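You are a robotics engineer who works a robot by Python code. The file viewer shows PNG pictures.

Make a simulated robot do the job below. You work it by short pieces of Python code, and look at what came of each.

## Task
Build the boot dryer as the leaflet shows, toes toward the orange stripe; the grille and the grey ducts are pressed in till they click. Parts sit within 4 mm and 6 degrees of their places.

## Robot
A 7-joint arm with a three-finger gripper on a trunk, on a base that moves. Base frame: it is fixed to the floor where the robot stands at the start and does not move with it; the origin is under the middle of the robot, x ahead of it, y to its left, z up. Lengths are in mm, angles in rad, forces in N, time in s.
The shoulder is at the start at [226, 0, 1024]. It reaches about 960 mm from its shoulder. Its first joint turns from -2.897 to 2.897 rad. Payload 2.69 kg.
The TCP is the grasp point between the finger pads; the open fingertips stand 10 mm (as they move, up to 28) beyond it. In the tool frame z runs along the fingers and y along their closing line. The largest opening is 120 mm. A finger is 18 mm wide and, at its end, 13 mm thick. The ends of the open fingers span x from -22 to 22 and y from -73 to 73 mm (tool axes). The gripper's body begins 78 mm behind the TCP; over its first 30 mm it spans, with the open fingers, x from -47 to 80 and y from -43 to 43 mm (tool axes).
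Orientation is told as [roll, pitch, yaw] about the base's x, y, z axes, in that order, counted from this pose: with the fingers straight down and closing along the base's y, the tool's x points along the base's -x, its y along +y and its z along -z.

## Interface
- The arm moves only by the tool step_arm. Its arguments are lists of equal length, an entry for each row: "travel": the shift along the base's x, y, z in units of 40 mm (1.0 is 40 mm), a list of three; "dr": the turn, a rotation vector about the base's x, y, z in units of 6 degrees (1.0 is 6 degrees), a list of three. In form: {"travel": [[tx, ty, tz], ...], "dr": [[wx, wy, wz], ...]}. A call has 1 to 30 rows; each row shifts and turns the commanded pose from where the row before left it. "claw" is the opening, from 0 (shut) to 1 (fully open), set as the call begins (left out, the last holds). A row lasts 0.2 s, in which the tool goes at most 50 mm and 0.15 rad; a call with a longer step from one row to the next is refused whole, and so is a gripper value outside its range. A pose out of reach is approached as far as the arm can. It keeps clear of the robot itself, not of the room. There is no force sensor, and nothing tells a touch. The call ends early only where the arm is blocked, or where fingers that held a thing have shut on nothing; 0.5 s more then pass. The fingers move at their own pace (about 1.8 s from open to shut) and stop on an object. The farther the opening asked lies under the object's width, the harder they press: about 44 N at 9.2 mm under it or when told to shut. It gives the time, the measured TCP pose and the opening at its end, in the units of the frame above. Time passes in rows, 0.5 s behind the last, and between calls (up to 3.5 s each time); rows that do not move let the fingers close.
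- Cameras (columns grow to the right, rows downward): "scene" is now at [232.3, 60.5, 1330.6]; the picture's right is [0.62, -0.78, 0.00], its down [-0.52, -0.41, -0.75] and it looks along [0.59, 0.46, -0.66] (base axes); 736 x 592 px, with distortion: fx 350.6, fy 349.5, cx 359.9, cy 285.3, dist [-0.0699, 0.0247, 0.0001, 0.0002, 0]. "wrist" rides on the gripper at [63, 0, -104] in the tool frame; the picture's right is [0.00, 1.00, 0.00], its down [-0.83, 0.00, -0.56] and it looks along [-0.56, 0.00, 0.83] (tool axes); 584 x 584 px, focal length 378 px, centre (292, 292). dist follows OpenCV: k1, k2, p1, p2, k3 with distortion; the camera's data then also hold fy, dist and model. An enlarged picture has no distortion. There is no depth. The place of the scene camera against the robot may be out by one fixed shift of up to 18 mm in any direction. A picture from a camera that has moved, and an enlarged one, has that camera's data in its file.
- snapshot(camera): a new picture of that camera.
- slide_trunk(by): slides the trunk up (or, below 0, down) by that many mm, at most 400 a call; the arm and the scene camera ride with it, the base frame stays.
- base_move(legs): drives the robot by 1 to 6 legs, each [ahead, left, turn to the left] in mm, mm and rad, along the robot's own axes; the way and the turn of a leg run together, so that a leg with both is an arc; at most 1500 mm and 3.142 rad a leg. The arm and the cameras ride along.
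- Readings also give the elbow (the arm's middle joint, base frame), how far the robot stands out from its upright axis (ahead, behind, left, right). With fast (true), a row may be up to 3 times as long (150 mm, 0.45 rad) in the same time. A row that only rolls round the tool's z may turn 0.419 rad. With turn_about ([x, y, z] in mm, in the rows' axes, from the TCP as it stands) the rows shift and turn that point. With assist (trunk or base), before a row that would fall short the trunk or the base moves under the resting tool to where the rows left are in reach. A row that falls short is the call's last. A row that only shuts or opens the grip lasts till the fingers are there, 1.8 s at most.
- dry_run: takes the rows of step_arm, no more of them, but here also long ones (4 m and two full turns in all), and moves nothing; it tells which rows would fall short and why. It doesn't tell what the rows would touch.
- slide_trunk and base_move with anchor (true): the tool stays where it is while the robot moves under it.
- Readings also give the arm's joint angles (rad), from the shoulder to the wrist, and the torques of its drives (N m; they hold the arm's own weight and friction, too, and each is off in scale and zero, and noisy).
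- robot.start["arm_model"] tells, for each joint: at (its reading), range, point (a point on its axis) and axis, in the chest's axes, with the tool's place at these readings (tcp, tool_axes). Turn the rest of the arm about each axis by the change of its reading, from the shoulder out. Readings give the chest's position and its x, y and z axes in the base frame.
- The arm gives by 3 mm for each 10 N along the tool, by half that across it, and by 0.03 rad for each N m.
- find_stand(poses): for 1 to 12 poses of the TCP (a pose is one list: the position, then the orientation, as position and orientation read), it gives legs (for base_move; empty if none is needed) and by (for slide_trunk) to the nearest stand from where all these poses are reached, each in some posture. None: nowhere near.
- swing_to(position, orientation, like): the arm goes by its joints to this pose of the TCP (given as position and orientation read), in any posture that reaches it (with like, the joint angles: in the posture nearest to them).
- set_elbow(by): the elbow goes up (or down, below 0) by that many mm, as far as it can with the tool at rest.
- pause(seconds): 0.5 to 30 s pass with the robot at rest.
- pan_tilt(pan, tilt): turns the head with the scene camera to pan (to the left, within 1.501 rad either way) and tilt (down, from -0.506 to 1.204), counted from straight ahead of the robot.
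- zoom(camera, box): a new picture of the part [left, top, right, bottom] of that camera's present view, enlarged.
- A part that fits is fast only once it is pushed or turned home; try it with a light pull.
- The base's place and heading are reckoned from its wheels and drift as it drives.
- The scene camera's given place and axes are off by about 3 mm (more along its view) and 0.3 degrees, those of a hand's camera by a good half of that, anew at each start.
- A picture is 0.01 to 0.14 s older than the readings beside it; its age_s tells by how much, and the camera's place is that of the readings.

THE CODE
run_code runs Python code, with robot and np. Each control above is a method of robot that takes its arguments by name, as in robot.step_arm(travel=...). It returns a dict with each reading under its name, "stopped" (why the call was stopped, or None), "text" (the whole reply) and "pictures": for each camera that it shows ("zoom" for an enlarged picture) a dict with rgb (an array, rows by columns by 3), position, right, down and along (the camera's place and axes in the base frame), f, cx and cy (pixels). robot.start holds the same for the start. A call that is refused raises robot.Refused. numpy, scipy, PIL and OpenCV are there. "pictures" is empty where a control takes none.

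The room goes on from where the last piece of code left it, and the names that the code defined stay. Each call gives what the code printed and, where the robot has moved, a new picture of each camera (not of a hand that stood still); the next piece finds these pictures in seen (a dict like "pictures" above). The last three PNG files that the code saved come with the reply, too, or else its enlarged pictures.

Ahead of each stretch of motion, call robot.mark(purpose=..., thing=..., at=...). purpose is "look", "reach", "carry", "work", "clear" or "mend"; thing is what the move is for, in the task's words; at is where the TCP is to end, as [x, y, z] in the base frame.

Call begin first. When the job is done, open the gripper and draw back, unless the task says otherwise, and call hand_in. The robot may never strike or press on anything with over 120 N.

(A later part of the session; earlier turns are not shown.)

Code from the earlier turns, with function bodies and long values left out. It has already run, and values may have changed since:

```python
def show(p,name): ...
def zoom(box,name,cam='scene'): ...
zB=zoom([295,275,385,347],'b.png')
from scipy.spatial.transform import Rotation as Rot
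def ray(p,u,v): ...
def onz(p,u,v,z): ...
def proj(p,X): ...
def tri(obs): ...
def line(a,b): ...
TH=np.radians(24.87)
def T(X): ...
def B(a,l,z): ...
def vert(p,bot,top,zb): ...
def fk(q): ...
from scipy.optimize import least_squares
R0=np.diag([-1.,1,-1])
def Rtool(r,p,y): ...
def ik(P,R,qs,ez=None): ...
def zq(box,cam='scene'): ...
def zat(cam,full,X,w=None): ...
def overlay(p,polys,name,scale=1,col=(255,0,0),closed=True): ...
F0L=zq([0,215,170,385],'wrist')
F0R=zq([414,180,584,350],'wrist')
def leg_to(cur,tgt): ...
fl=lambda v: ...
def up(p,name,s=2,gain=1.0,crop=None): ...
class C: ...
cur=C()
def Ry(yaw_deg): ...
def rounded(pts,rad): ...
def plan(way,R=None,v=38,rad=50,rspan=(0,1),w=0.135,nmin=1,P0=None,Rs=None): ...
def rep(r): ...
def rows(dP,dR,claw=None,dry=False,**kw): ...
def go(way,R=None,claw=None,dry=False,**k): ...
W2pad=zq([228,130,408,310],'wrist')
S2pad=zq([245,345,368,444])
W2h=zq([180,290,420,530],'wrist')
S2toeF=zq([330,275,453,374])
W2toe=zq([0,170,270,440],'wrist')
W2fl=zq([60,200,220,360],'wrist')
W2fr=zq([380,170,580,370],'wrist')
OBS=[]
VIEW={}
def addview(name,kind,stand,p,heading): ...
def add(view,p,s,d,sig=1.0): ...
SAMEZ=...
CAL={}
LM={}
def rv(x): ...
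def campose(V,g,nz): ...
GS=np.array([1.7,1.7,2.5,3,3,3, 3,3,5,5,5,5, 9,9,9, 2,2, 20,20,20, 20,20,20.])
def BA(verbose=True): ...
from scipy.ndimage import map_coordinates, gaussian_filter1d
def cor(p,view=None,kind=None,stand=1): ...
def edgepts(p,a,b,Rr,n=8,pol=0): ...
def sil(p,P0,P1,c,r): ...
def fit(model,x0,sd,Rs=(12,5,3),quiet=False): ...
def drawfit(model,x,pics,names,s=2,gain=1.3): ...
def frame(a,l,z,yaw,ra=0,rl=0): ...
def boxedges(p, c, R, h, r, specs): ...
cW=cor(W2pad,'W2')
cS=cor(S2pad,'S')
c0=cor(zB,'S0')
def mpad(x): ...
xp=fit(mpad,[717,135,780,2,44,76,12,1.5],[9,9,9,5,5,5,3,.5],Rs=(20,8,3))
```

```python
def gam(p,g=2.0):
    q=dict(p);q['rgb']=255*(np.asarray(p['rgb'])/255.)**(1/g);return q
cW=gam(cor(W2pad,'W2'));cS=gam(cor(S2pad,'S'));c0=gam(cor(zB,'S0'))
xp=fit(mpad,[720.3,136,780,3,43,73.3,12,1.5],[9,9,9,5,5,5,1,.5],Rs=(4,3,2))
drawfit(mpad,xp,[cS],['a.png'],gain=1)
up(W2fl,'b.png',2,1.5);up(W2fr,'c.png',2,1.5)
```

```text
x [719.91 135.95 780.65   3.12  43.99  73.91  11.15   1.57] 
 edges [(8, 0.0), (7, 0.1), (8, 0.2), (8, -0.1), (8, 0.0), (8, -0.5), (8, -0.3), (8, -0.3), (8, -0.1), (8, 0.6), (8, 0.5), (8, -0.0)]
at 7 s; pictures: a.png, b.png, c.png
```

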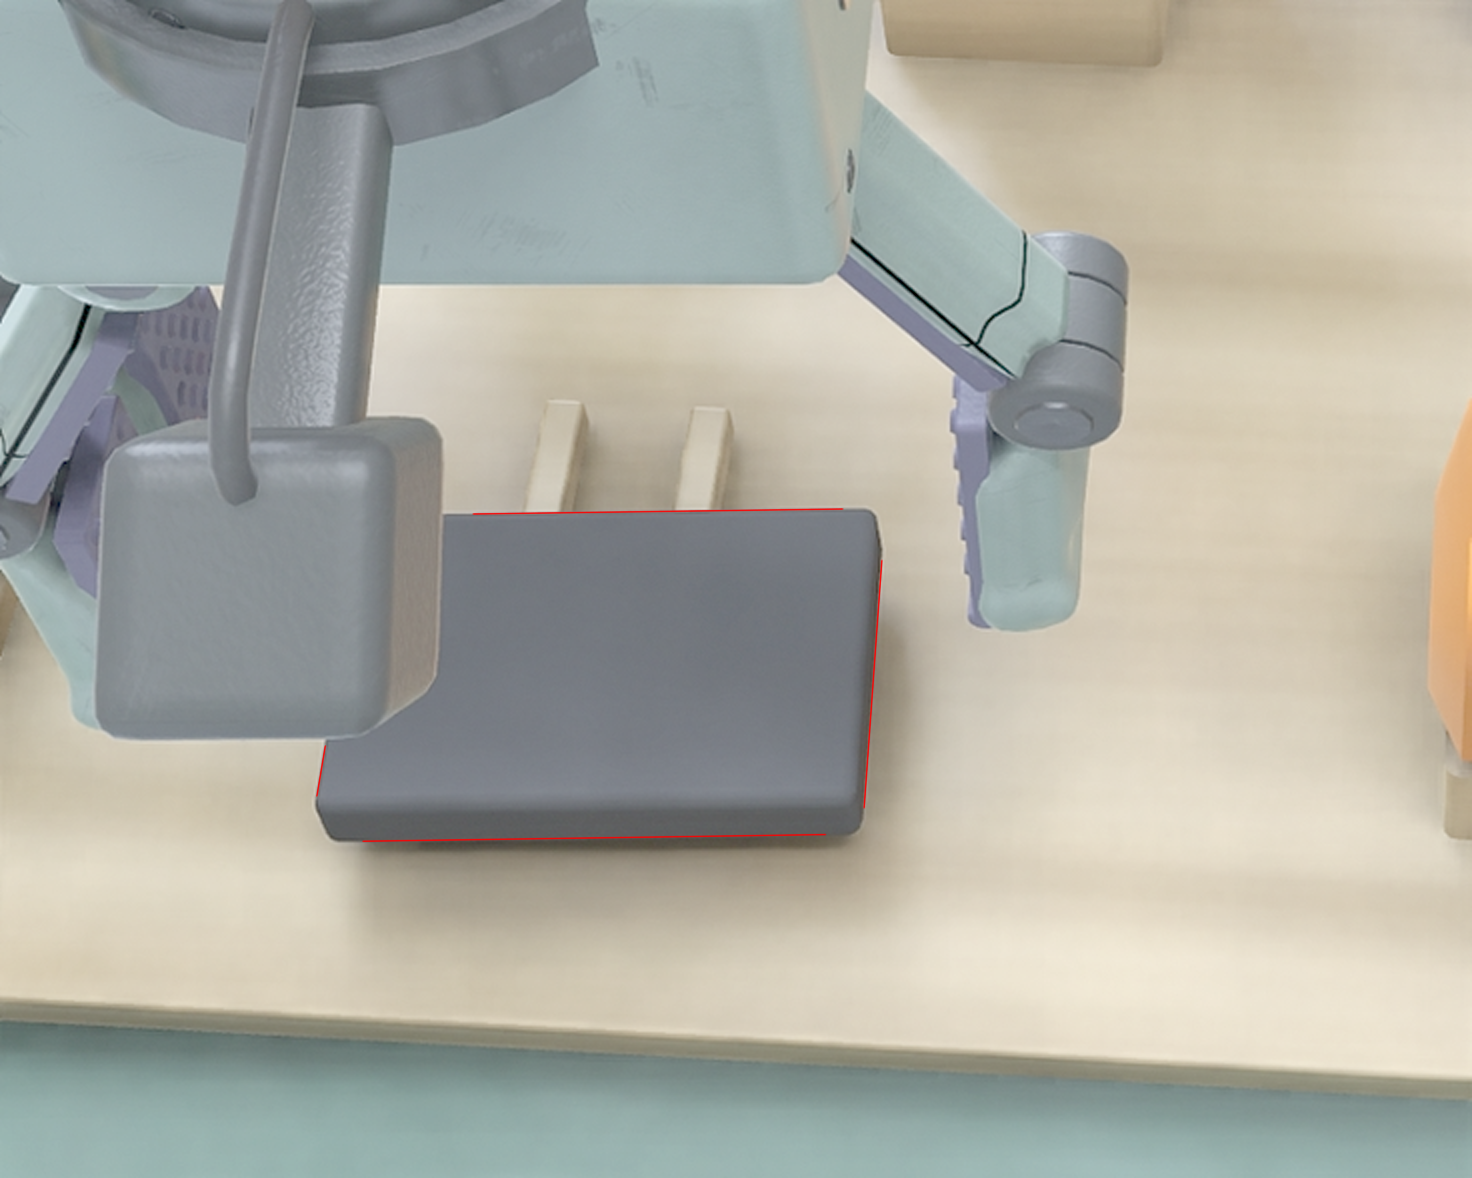

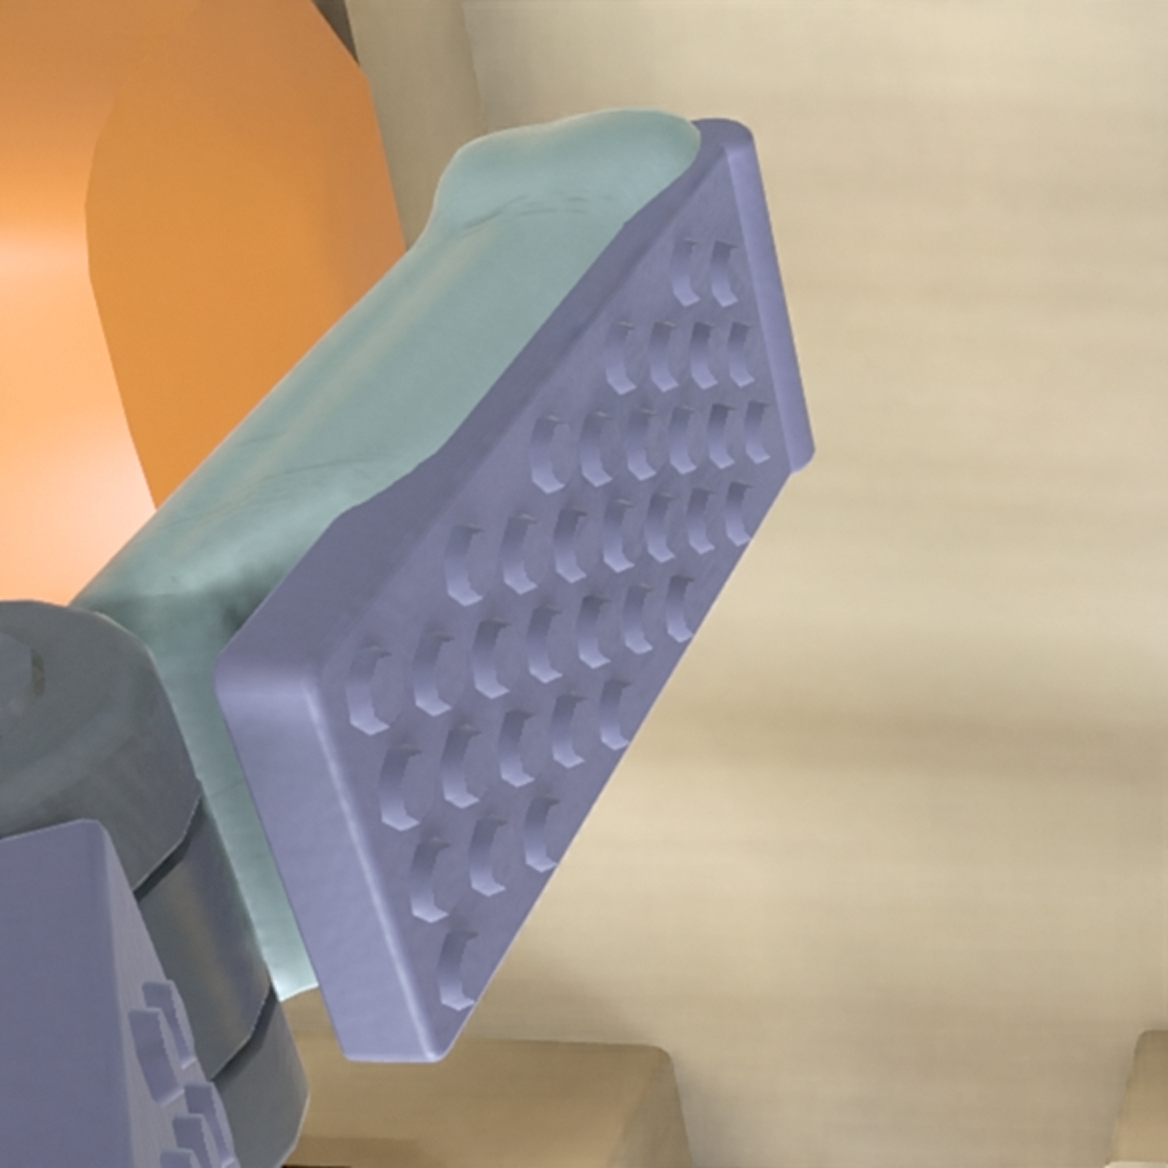

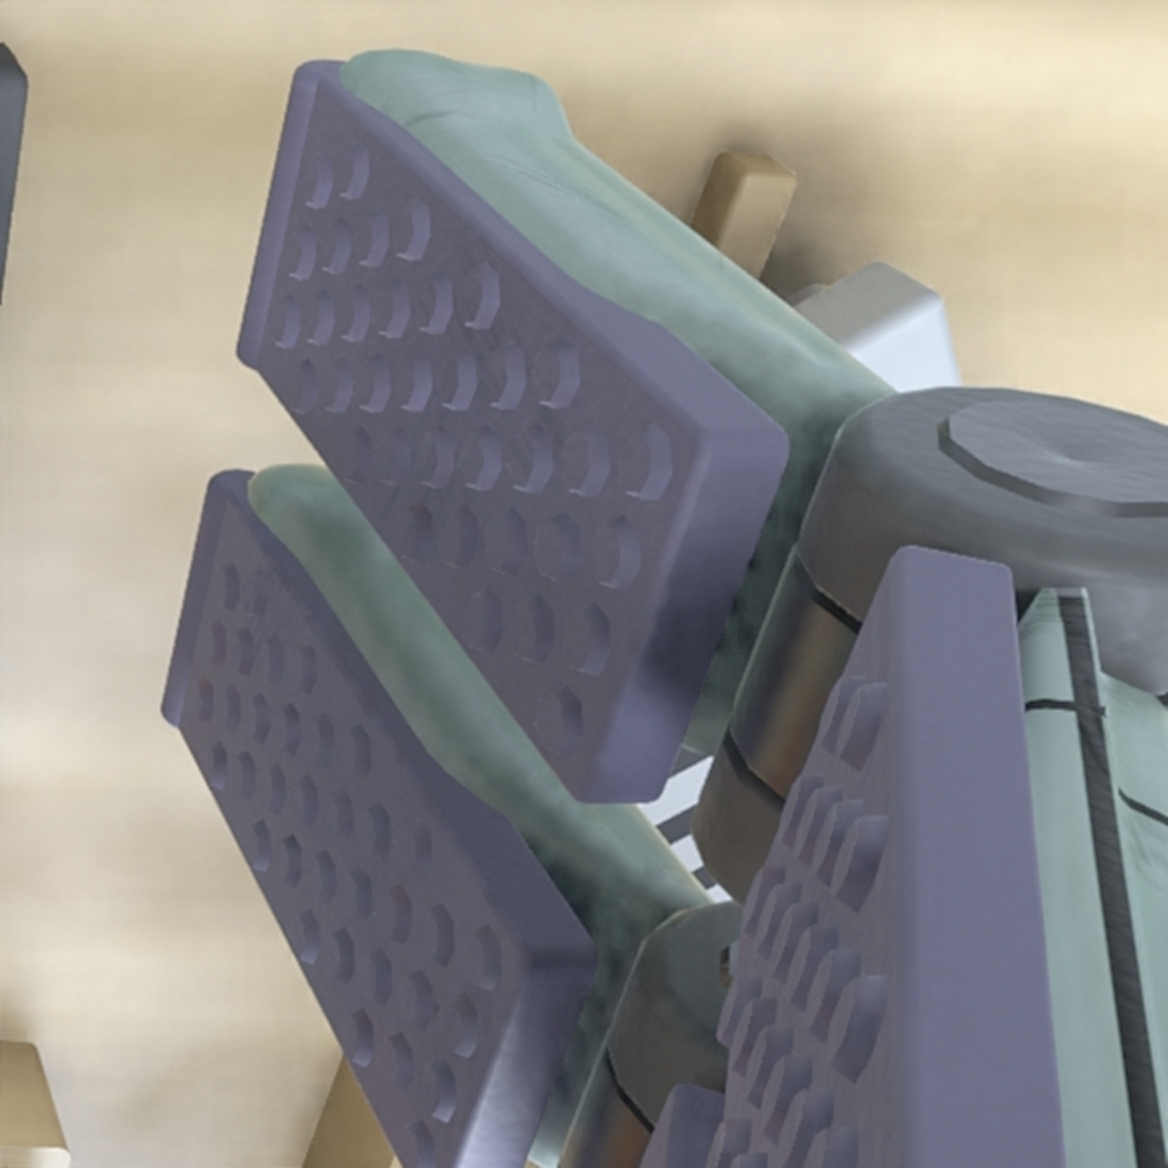

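```python
al=np.array([-0.555,0,0.8318]);al/=np.linalg.norm(al);RCT=np.stack([[0,1,0],np.cross(al,[0,1,0]),al],1);PCT=np.array([63.5,0,-103.6])
def toolcam(p):
    # picture with its pose in the tool frame (corrected mount)
    g=CAL['g'];R=RCT@rv(g[3:6]*1e-3);q=dict(p);q.update(position=PCT+RCT@g[:3],right=R[:,0],down=R[:,1],along=R[:,2],f=p['f']*(1+g[15]*1e-3));return q
def toolpose(pc):
    t=toolcam(pc);Rc=np.stack([pc['right'],pc['down'],pc['along']],1);Rt=Rc@np.stack([t['right'],t['down'],t['along']],1).T
    return pc['position']-Rt@t['position'],Rt
def fingerfit(obs,w0,free=True):
    def f(x):
        e=[]
        for p,s,sgn,xx,u,v in obs:
            e+=list(proj(toolcam(p),[x[0]+xx*x[4],x[1]+sgn*x[3]/2,x[2]])[0]-[u/s,v/s])
        return np.r_[e,(x[4]-1)*(1e4 if free else 0.01),(x[3]-w0)*(0.01 if free else 100)]
    s=least_squares(f,[0,0,20,w0,1]);print('x,y,z,width,scale',s.x.round(3).tolist(),'res',s.fun[:-2].round(1));return s.x
o90=[(W2fl,2,-1,9,749,118),(W2fl,2,-1,-9,817,456),(W2fr,2,1,22,295,59),(W2fr,2,1,4,235,357),(W2fr,2,1,-4,209,470),(W2fr,2,1,-22,160,716)]
fingerfit(o90,90.2);fingerfit(o90,90.2,False)
o120=[(F0L,1,-1,9,365,49),(F0L,1,-1,-9,412,220),(F0R,1,1,22,267,40),(F0R,1,1,4,212,227),(F0R,1,1,-4,190,294),(F0R,1,1,-22,145,447)]
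fingerfit(o120,120);fingerfit(o120,120,False)
fingerfit([(W2fl,2,-1,9,310,675),(W2fl,2,-1,-9,440,1062),(W2fr,2,1,22,705,432),(W2fr,2,1,4,578,803),(W2fr,2,1,-4,525,950)],92)
Pt,Rt=toolpose(cW);print(T(Pt))
X,e=tri([(cor(W2fl,'W2'),749/2,118/2),(cS,967/2,628/2)]);print('tip by stereo',Rt.T@(X-Pt),e,T(X))
print('knuckle',Rt.T@(LM['kn2']-Pt))
```

```text
x,y,z,width,scale [4.099, 0.163, 18.717, 89.546, 1.0] res [ 0.2  2.8 -0.3  0.9  0.1 -1.9 -0.5 -1.8  0.3  0.9  0.1 -1.8]
x,y,z,width,scale [3.663, 0.166, 19.611, 90.2, 1.007] res [ 0.2  2.8 -0.3  0.9  0.1 -1.9 -0.5 -1.8  0.3  0.9  0.1 -1.8]
x,y,z,width,scale [4.262, 0.208, 7.042, 118.988, 1.0] res [-0.9  5.   1.  -0.5  0.6 -2.2 -0.4 -3.2 -0.4  3.1  0.1 -2.3]
x,y,z,width,scale [3.755, 0.213, 7.984, 120.0, 1.009] res [-0.9  5.   1.  -0.5  0.6 -2.2 -0.4 -3.2 -0.4  3.1  0.1 -2.3]
x,y,z,width,scale [2.836, 0.202, -25.697, 94.849, 1.0] res [-0.7 -3.4  0.8  2.3 -1.   1.6 -0.6  1.4  1.8 -1.6]
[697.25 120.87 887.58]
tip by stereo [ 13.34 -44.63  18.9 ] [0.03, 0.03] [685.83  75.63 868.88]
knuckle [ 13.75 -58.11 -30.61]
at 7 s; pictures: none, as the robot has not moved
```

```python
GM=np.zeros(23);GM[:3]=[-0.45,1.7,4.0];GS[:3]=[.3,.5,.7]
import inspect
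def BA(verbose=False):
    vs=list(VIEW); cnt={}
    for o in OBS: cnt.setdefault(o[1],set()).add(o[0])
    ks=[k for k in cnt if len(cnt[k])>1]; ob=[o for o in OBS if o[1] in ks]
    vi=np.array([vs.index(o[0]) for o in ob]);ki=np.array([ks.index(o[1]) for o in ob]);xy=np.array([o[2:4] for o in ob]);sg=np.array([o[4] for o in ob])
    X0=[]
    for k in ks:
        if k in LM: X0.append(LM[k]);continue
        A=np.zeros((3,3));b=np.zeros(3)
        for o in ob:
            if o[1]==k:
                V=VIEW[o[0]];p,R,_=campose(V,CAL['g'],np.zeros(6));d=R@[o[2],o[3],1];d/=np.linalg.norm(d);M=np.eye(3)-np.outer(d,d);A+=M;b+=M@p
        X0.append(np.linalg.solve(A,b))
    NS=np.array([[.7,.7,.7,1.2,1.2,1.2] if VIEW[v]['kind']=='w' else [.4,.4,.4,1,1,1] for v in vs])
    def f(x):
        g=x[:23];nz=x[23:23+6*len(vs)].reshape(-1,6);X=x[23+6*len(vs):].reshape(-1,3)
        cp=[campose(VIEW[v],g,nz[i]) for i,v in enumerate(vs)]
        P=np.array([c[0] for c in cp])[vi];R=np.array([c[1] for c in cp])[vi];fs=np.array([c[2] for c in cp])[vi]
        Y=np.einsum('nij,ni->nj',R,X[ki]-P)
        e=(Y[:,:2]/Y[:,2:]*fs[:,None]-xy)/sg[:,None]
        ez=[]
        for grp in SAMEZ:
            z=np.array([X[ks.index(k),2] for k in grp if k in ks]); ez+=list((z-z.mean())/0.15)
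        return np.r_[e.ravel(),(g-GM)/GS,(nz/NS).ravel(),ez]
    s=least_squares(f,np.r_[CAL['g'],np.zeros(6*len(vs)),np.ravel(X0)],loss='soft_l1',f_scale=2)
    x=s.x;CAL['g']=x[:23]; sd=np.sqrt(np.diag(np.linalg.inv(s.jac.T@s.jac)))
    for i,v in enumerate(vs): CAL[v]=x[23+6*i:29+6*i]
    for k,X in zip(ks,x[23+6*len(vs):].reshape(-1,3)): LM[k]=X
    e=s.fun[:2*len(ob)].reshape(-1,2)
    print('rms',e.std().round(2),'bad',[(o[0],o[1],r.round(1)) for o,r in zip(ob,e) if np.abs(r).max()>2.5])
    print('g',x[:23])
    for v in vs: print(v,CAL[v])
    if verbose:
        for k in ks: print(k,T(LM[k]))
BA()
cW=gam(cor(W2pad,'W2'));cS=gam(cor(S2pad,'S'));c0=gam(cor(zB,'S0'))
sh=T(LM['railL'])-[765.24,150.92,773.76];print(sh)
xp=fit(mpad,list(xp[:3]+sh)+[3.1,44,74,11.5,1.5],[9,9,9,5,5,5,1,.5],Rs=(4,3,2))
def ext(w): return 28-54.5+np.sqrt(54.5**2-(w/2-19.5)**2)
Pt,Rt=toolpose(cW);print('tool',T(Pt),np.degrees(T(Rot.from_matrix(Rt@cur.R.T).as_rotvec())))
fingerfit(o90,90.2,False)
tgt=B(xp[0],xp[1],xp[2]+xp[6]/2-6.3+ext(72));print(T(tgt))
d=tgt-Pt
robot.mark(purpose='reach',thing='black filter pad',at=fl(tgt))
E=cur.P+d
r=go([E+[0,0,28],E],Ry(xp[3]),v=20,rad=20)
```

```text
rms 0.36 bad []
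g [-0.46  1.68  3.96 -0.3   1.46 -0.35 -0.73 -0.98  3.71 -2.63  3.42 -0.18
 10.62  7.32 -1.88  0.55 -0.36 -4.24  4.7   3.29  0.   -0.    0.  ]
S0 [-0.    0.    0.11  0.2   0.61  0.01]
S [ 0.01  0.02 -0.11 -0.46 -0.5  -0.06]
W1 [-0.06 -0.14 -0.12 -0.01  0.26 -0.13]
W2 [ 0.02  0.07  0.14  0.19 -0.23  0.3 ]
[ 4.02  0.04 -2.64]
x [723.91 135.99 777.98   3.11  44.09  73.99  11.01   1.55] 
 edges [(8, 0.0), (7, 0.1), (8, 0.2), (8, -0.2), (8, 0.0), (8, -0.5), (8, -0.3), (8, -0.3), (8, -0.2), (8, 0.6), (8, 0.5), (8, -0.0)]
tool [697.25 120.88 887.59] [-0.26 -0.06  0.42]
x,y,z,width,scale [-0.264, 0.006, 22.114, 90.2, 1.007] res [ 0.2  2.9 -0.3  0.9  0.1 -1.9 -0.5 -1.9  0.3  0.9  0.1 -1.9]
[723.91 135.99 802.63]
t 8.8 stopped None | T [724.62 136.29 804.7 ] cmd [724.66 135.11 805.03] rot err(deg) [0.11 0.06 0.1 ] open 90.2 
 q [-1.637, 1.59, 1.522, 2.426, 1.52, 1.592, 2.285] tau [-0.54, 11.8, -7.37, -1.01, 0.01, 0.07, 0.08] elbow [ 448.59  369.73 1032.3 ] chest z 1023.7
at 9 s; pictures: scene, wrist
```

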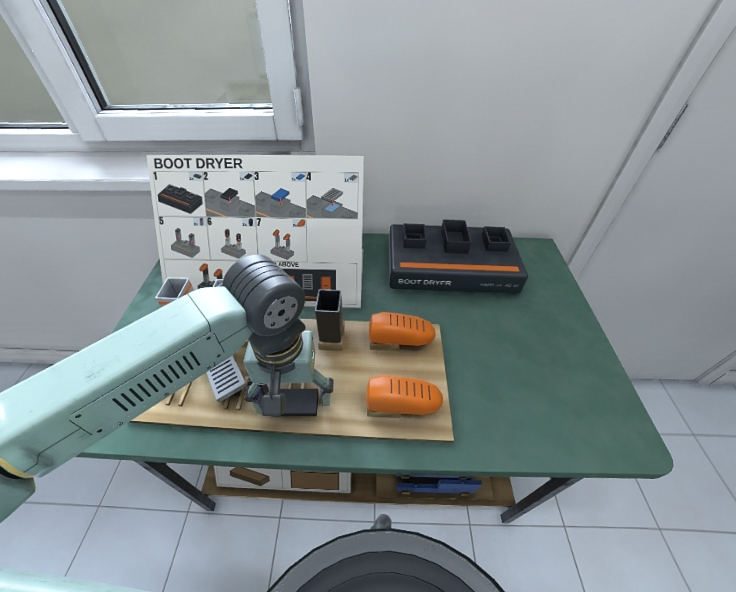

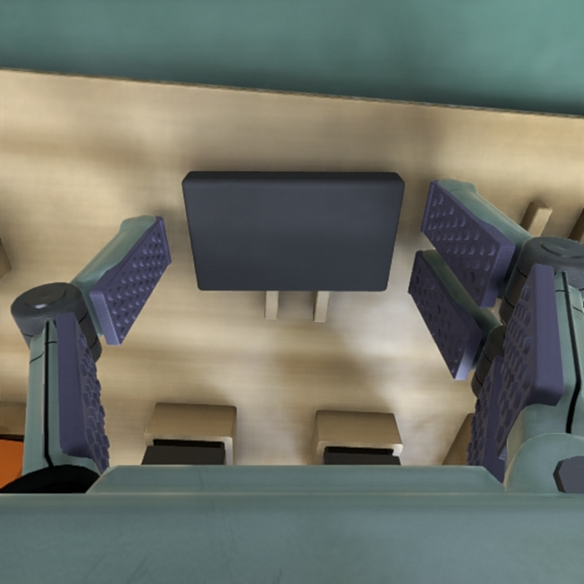

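```python
W3=seen['wrist'];W3pad=zq([160,110,430,380],'wrist')
Pt,Rt=toolpose(cor(W3,kind='w'));print('tool',T(Pt),np.degrees(T(Rot.from_matrix(Rt@cur.R.T).as_rotvec())))
# hand frame H: x away from camera, y = tool y, z up (as table frame at yaw 0), origin TCP
def hand(p):
    q=toolcam(p)
    for k in ('position','right','down','along'): q[k]=R0@q[k]
    return q
def hframe(x): return np.array(x[:3]),rv([0,0,np.radians(x[3])])@rv(np.radians([x[4],x[5],0]))
hp=gam(hand(W3pad))
def mhand(x):
    c,R=hframe(x);c=c-R[:,2]*x[7]/2
    return boxedges(hp,c,R,[x[6]/2,37,x[7]/2],1.5,[(1,1,1),(1,-1,-1),(0,1,1),(0,-1,1),(2,-1,1,-.7,.7),(2,-1,-1,-.7,.7)])
xh=fit(mhand,[0,0.3,-19.5,0,0,0,44,11.5],[9,9,9,5,.3,.3,.2,1],Rs=(10,4,2))
drawfit(mhand,xh,[hp],['a.png'],gain=1)
```

```text
tool [724.25 135.8  805.77] [0.08 0.12 0.26]
x [  0.28   0.08 -21.25  -0.25  -0.01   0.03  43.92  12.06] 
 edges [(8, -0.3), (7, -0.1), (8, -0.2), (8, 0.2), (8, 0.2), (8, -0.1)]
at 9 s; pictures: a.png
```

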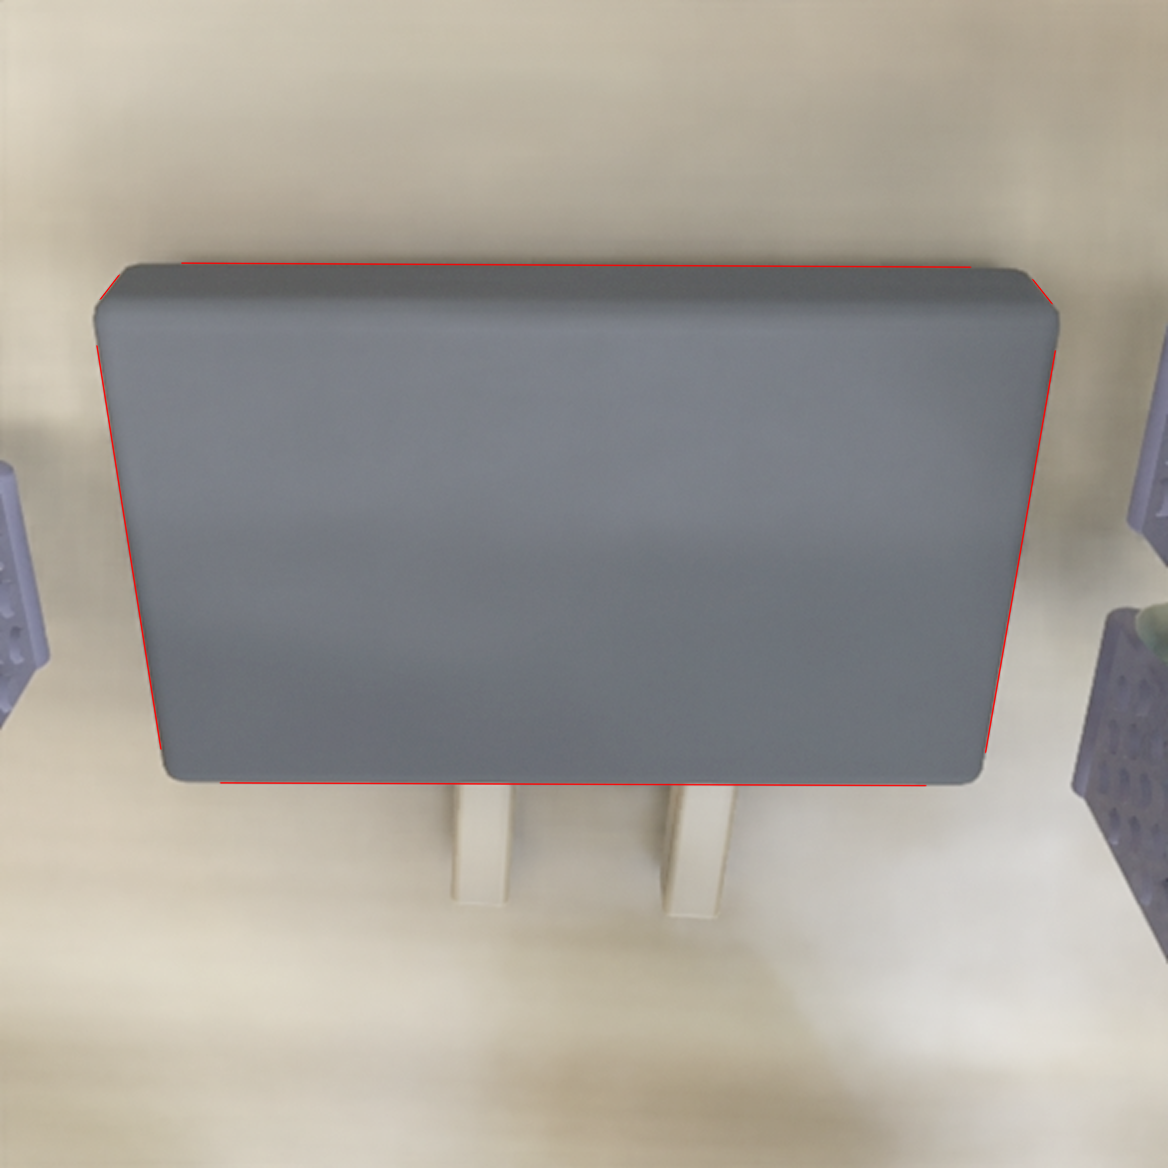

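```python
addview('W3','w',1,W3,0.421);add('W3',W3pad,2,dict(railR=(481,904),railL=(692,916)))
LOG=[('W2',B(698,120,890)),('W3',cur.P.copy())]
Z3=np.zeros(3)
r=rows([[0,0,-2.2],Z3,Z3],[Z3]*3,claw=67)
W4pad=zq([150,100,440,390],'wrist');hp=gam(hand(W4pad))
xh=fit(mhand,[0,0.3,-19.2,0,0,0,44,12],[9,9,9,5,2,2,.1,.1],Rs=(6,3,2))
drawfit(mhand,xh,[hp],['a.png'],gain=1)
```

```text
t 9.4 stopped None | T [723.53 135.14 803.1 ] cmd [724.66 135.11 802.83] rot err(deg) [0.11 0.06 0.1 ] open 73.9 
 q [-1.641, 1.588, 1.531, 2.429, 1.529, 1.588, 2.285] tau [0.08, 11.33, -7.12, -1.2, 0.07, 0.05, 0.03] elbow [ 448.73  368.12 1030.2 ] chest z 1023.7
x [  1.3    0.17 -17.67   0.2    0.14   0.26  43.99  12.  ] 
 edges [(7, -0.0), (6, 0.3), (8, 0.6), (6, 0.8), (4, -1.2), (8, -0.4)]
at 9 s; pictures: scene, wrist, a.png
```

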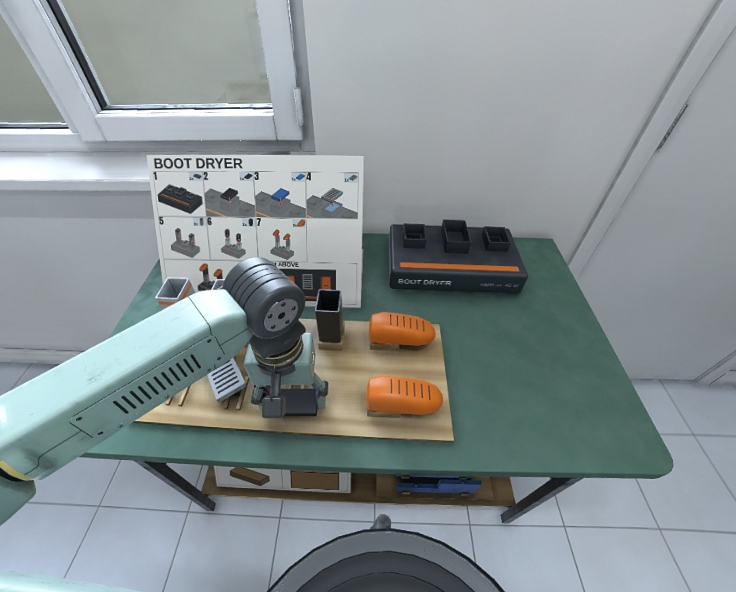

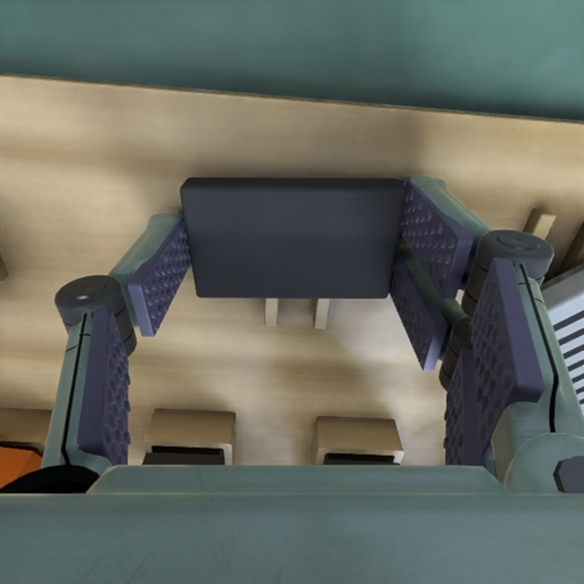

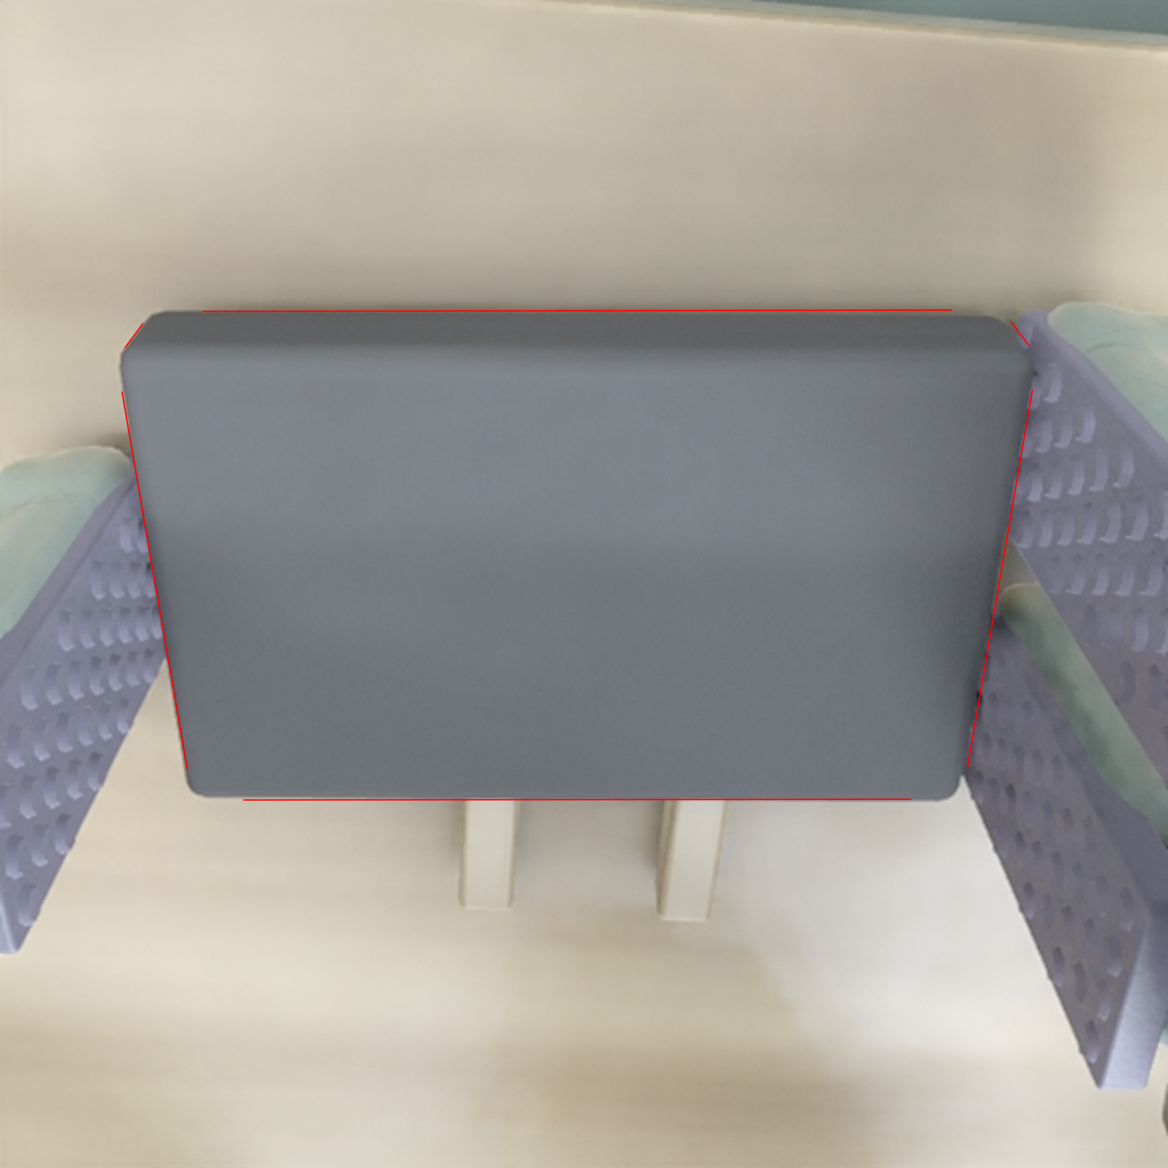

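```python
M=T(np.mean([LM[k] for k in ('Mfl','Mfr','Mbl','Mbr')],0));print(M)
way=[B(724,130,895),B(800,-60,925),B(M[0],M[1]-1,925),B(M[0],M[1]-1,897)]
go(way,Ry(89.3),dry=True,rad=[60,90,40],rspan=(.12,.9))
robot.mark(purpose='carry',thing='black filter pad',at=fl(B(M[0],M[1],877)))
r=go(way,Ry(89.3),rad=[60,90,40],rspan=(.12,.9))
```

```text
[1104.28 -170.78  849.97]
20 every row is in reach
t 10.9 stopped stopped in row 6: the held thing left the tool; the commanded pose is now the measured one | T [747.48  74.33 905.1 ] cmd [1104.28 -171.78  897.  ] rot err(deg) [  0.09   0.01 -74.52] open 66.6 
 q [-1.44, 1.772, 1.271, 2.358, 1.22, 1.634, 1.911] tau [-0.95, 10.62, -6.71, -3.96, 0.13, -0.03, 0.06] elbow [ 516.87  351.52 1105.  ] chest z 1023.7
time_s: 10.9
position: [646.9, 381.8, 905.1]
orientation: [0.001, -0.001, 0.692]
opening: 66.6
joint angles: [-1.44, 1.772, 1.271, 2.358, 1.22, 1.634, 1.911]
joint torques: [-0.95, 10.62, -6.71, -3.96, 0.13, -0.03, 0.06]
elbow: [321.1, 536.3, 1105.0]
joints allow a turn about the tool's z of: [1.047, -1.222]
trunk travel left (down, up): [-601.0, 13.0]
robot x, y, heading: [182.4, 95.9, 0.42]
stands out: [589.0, 306.0, 415.0, 306.0]
chest position: [300.0, 148.7, 1023.7]
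chest axes: [[0.9124, 0.4092, -0.0001], [-0.4092, 0.9124, 0.0001], [0.0001, 0.0, 1.0]]
head pan, tilt: [0.052, 0.799]
stopped in row 6: the held thing left the tool; the commanded pose is now the measured one
at 11 s; pictures: scene, wrist
```

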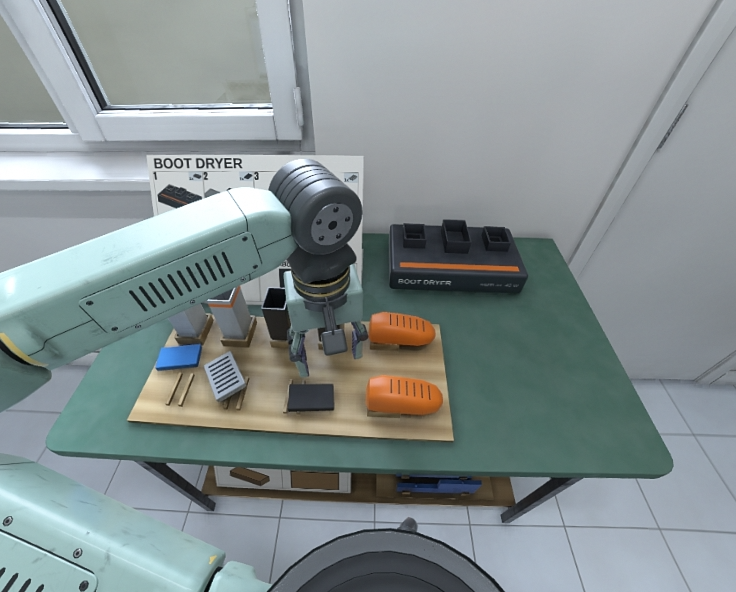

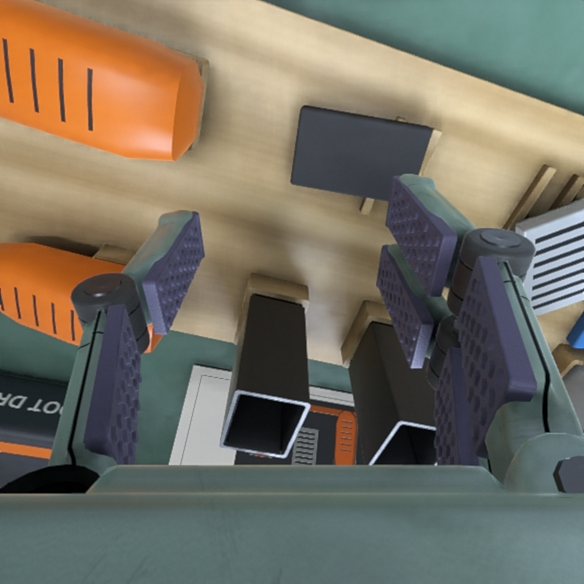

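```python
cur.P=np.array(cur.st['position']);cur.R=Rtool(*cur.st['orientation'])
W5=seen['wrist'];S5=seen['scene']
t=toolcam(W4pad)
def onx(t,u,v,x): o,d=ray(t,u,v);return o+d*(x-o[0])/d[0]
print('gripped: thumb top',onx(t,15/2,953/2,-9-1.3),'B top',onx(t,1100/2,1088/2,-22-1.3),'A tip',onx(t,1015/2,312/2,22))
print('free 90: thumb top',onx(toolcam(W2fl),220,531,-9-1.3),'A top',onx(toolcam(W2fr),578/2,803/2,4-1.3),'A tip',onx(toolcam(W2fr),295/2,59/2,22))
W5pad=zq([270,60,460,250],'wrist');S5pad=zq([250,345,373,444]);W5f=zq([130,130,470,470],'wrist')
up(W5pad,'a.png',2,1.5);up(S5pad,'b.png',2,1.5);up(W5f,'c.png',2,1.5)
```

```text
gripped: thumb top [-10.3  -39.6  -18.96] B top [-23.3   39.44 -19.24] A tip [22.   36.16 23.89]
free 90: thumb top [-10.3  -47.69 -22.69] A top [  2.7   47.77 -22.71] A tip [22.   44.76 21.1 ]
at 11 s; pictures: a.png, b.png, c.png
```

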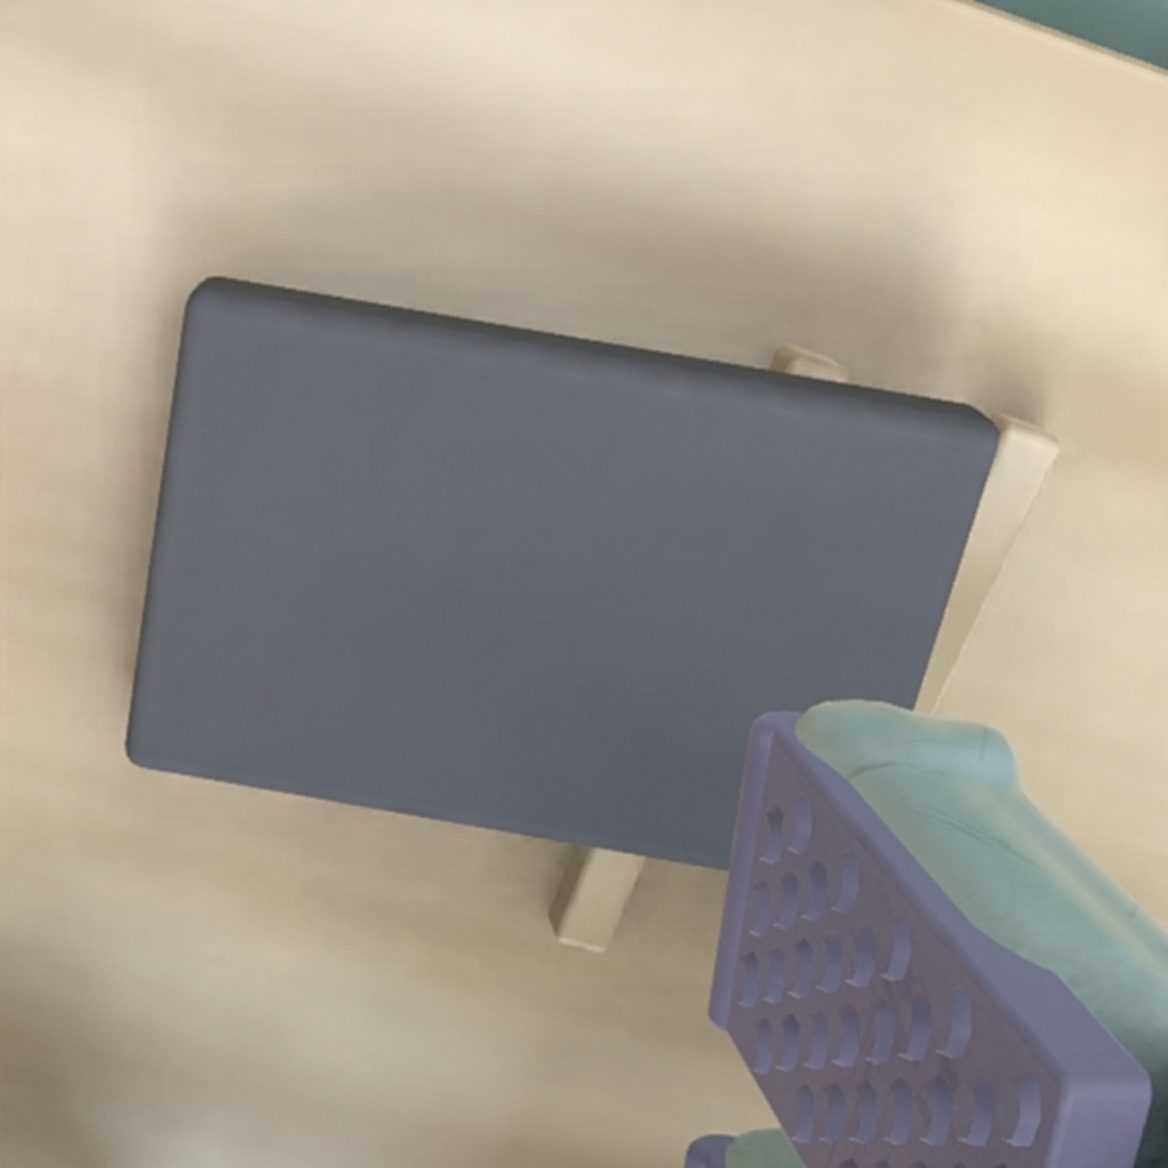

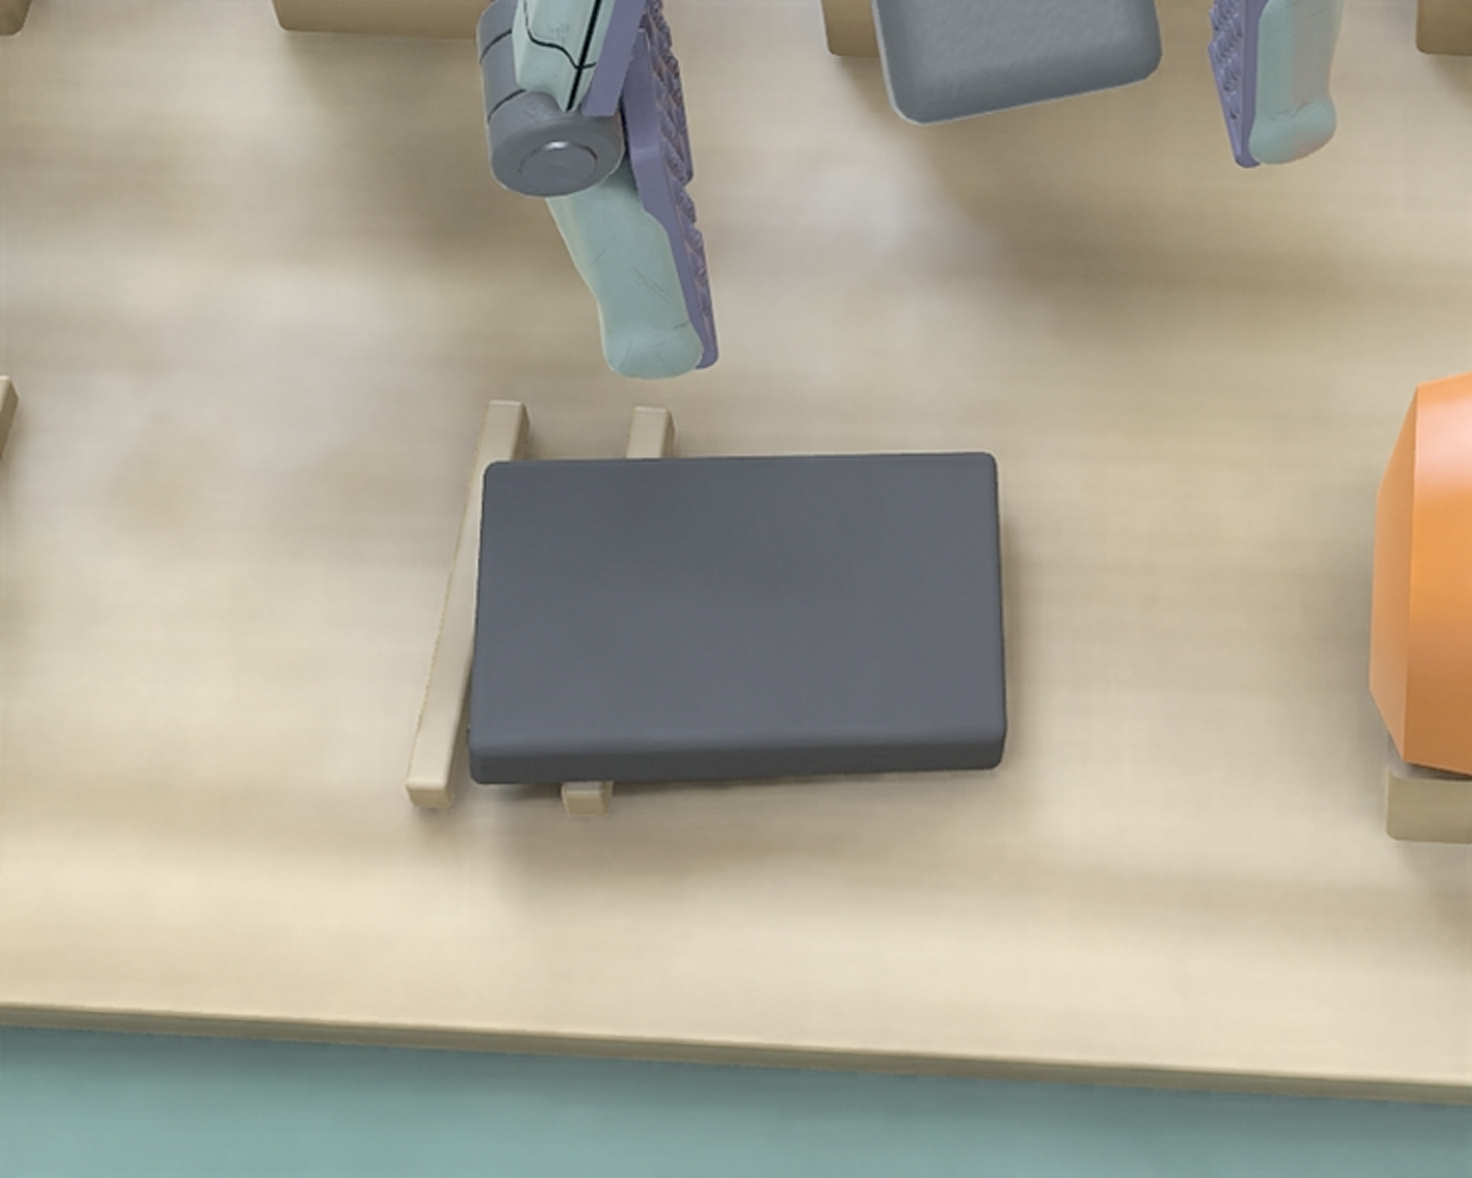

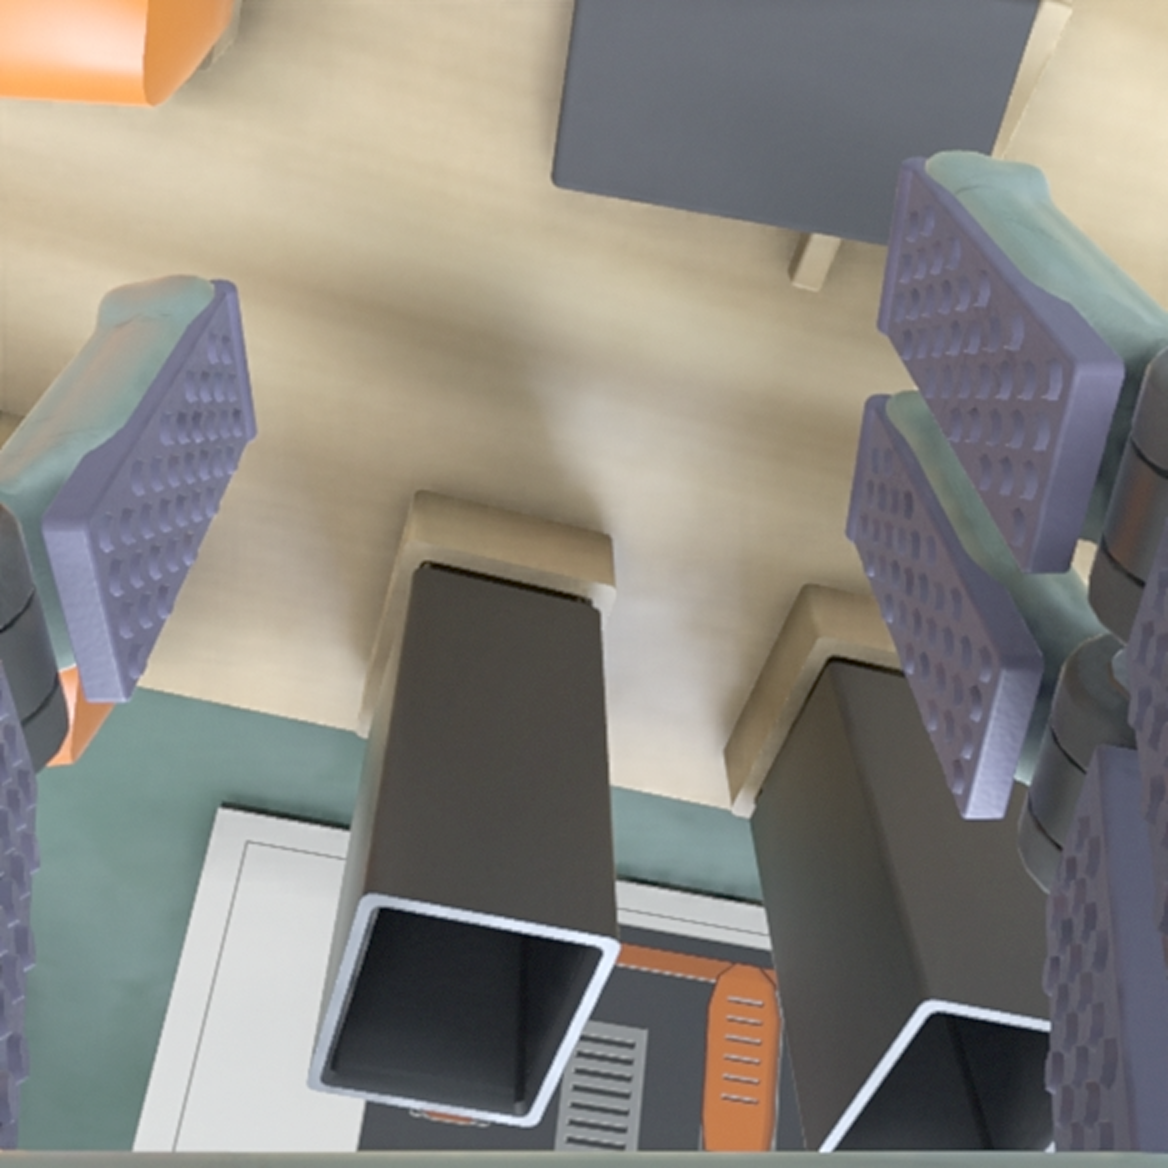

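```python
addview('W5','w',1,W5,0.421)
add('W5',W5pad,2,dict(railR=(581,946),railLn=(1034,436)),1.2)
add('S',S5pad,2,dict(railLn=(425,788)),1.2)
add('W5',W5f,2,dict(leaf=(217,808),leafi=(246,841)),.7);add('S',S2toeF,2,dict(leafi=(318.5,346)),.7)
W5toe=zq([0,25,330,355],'wrist');up(W5toe,'c.png')
W5g=zq([400,150,584,334],'wrist');up(W5g,'b.png')
for k in ['N1f','N1b','N3f','N3b','F1f','F1b','F3f','F3b']: print(k,proj(cor(W5toe,kind='w'),LM[k])*2)
```

```text
N1f [[322.23 163.77]]
N1b [[320.92 375.56]]
N3f [[114.42  89.73]]
N3b [[131.86 311.38]]
F1f [[ 328.29 1029.61]]
F1b [[ 328.48 1133.63]]
F3f [[187.29 982.17]]
F3b [[ 194.97 1089.39]]
at 11 s; pictures: c.png, b.png
```

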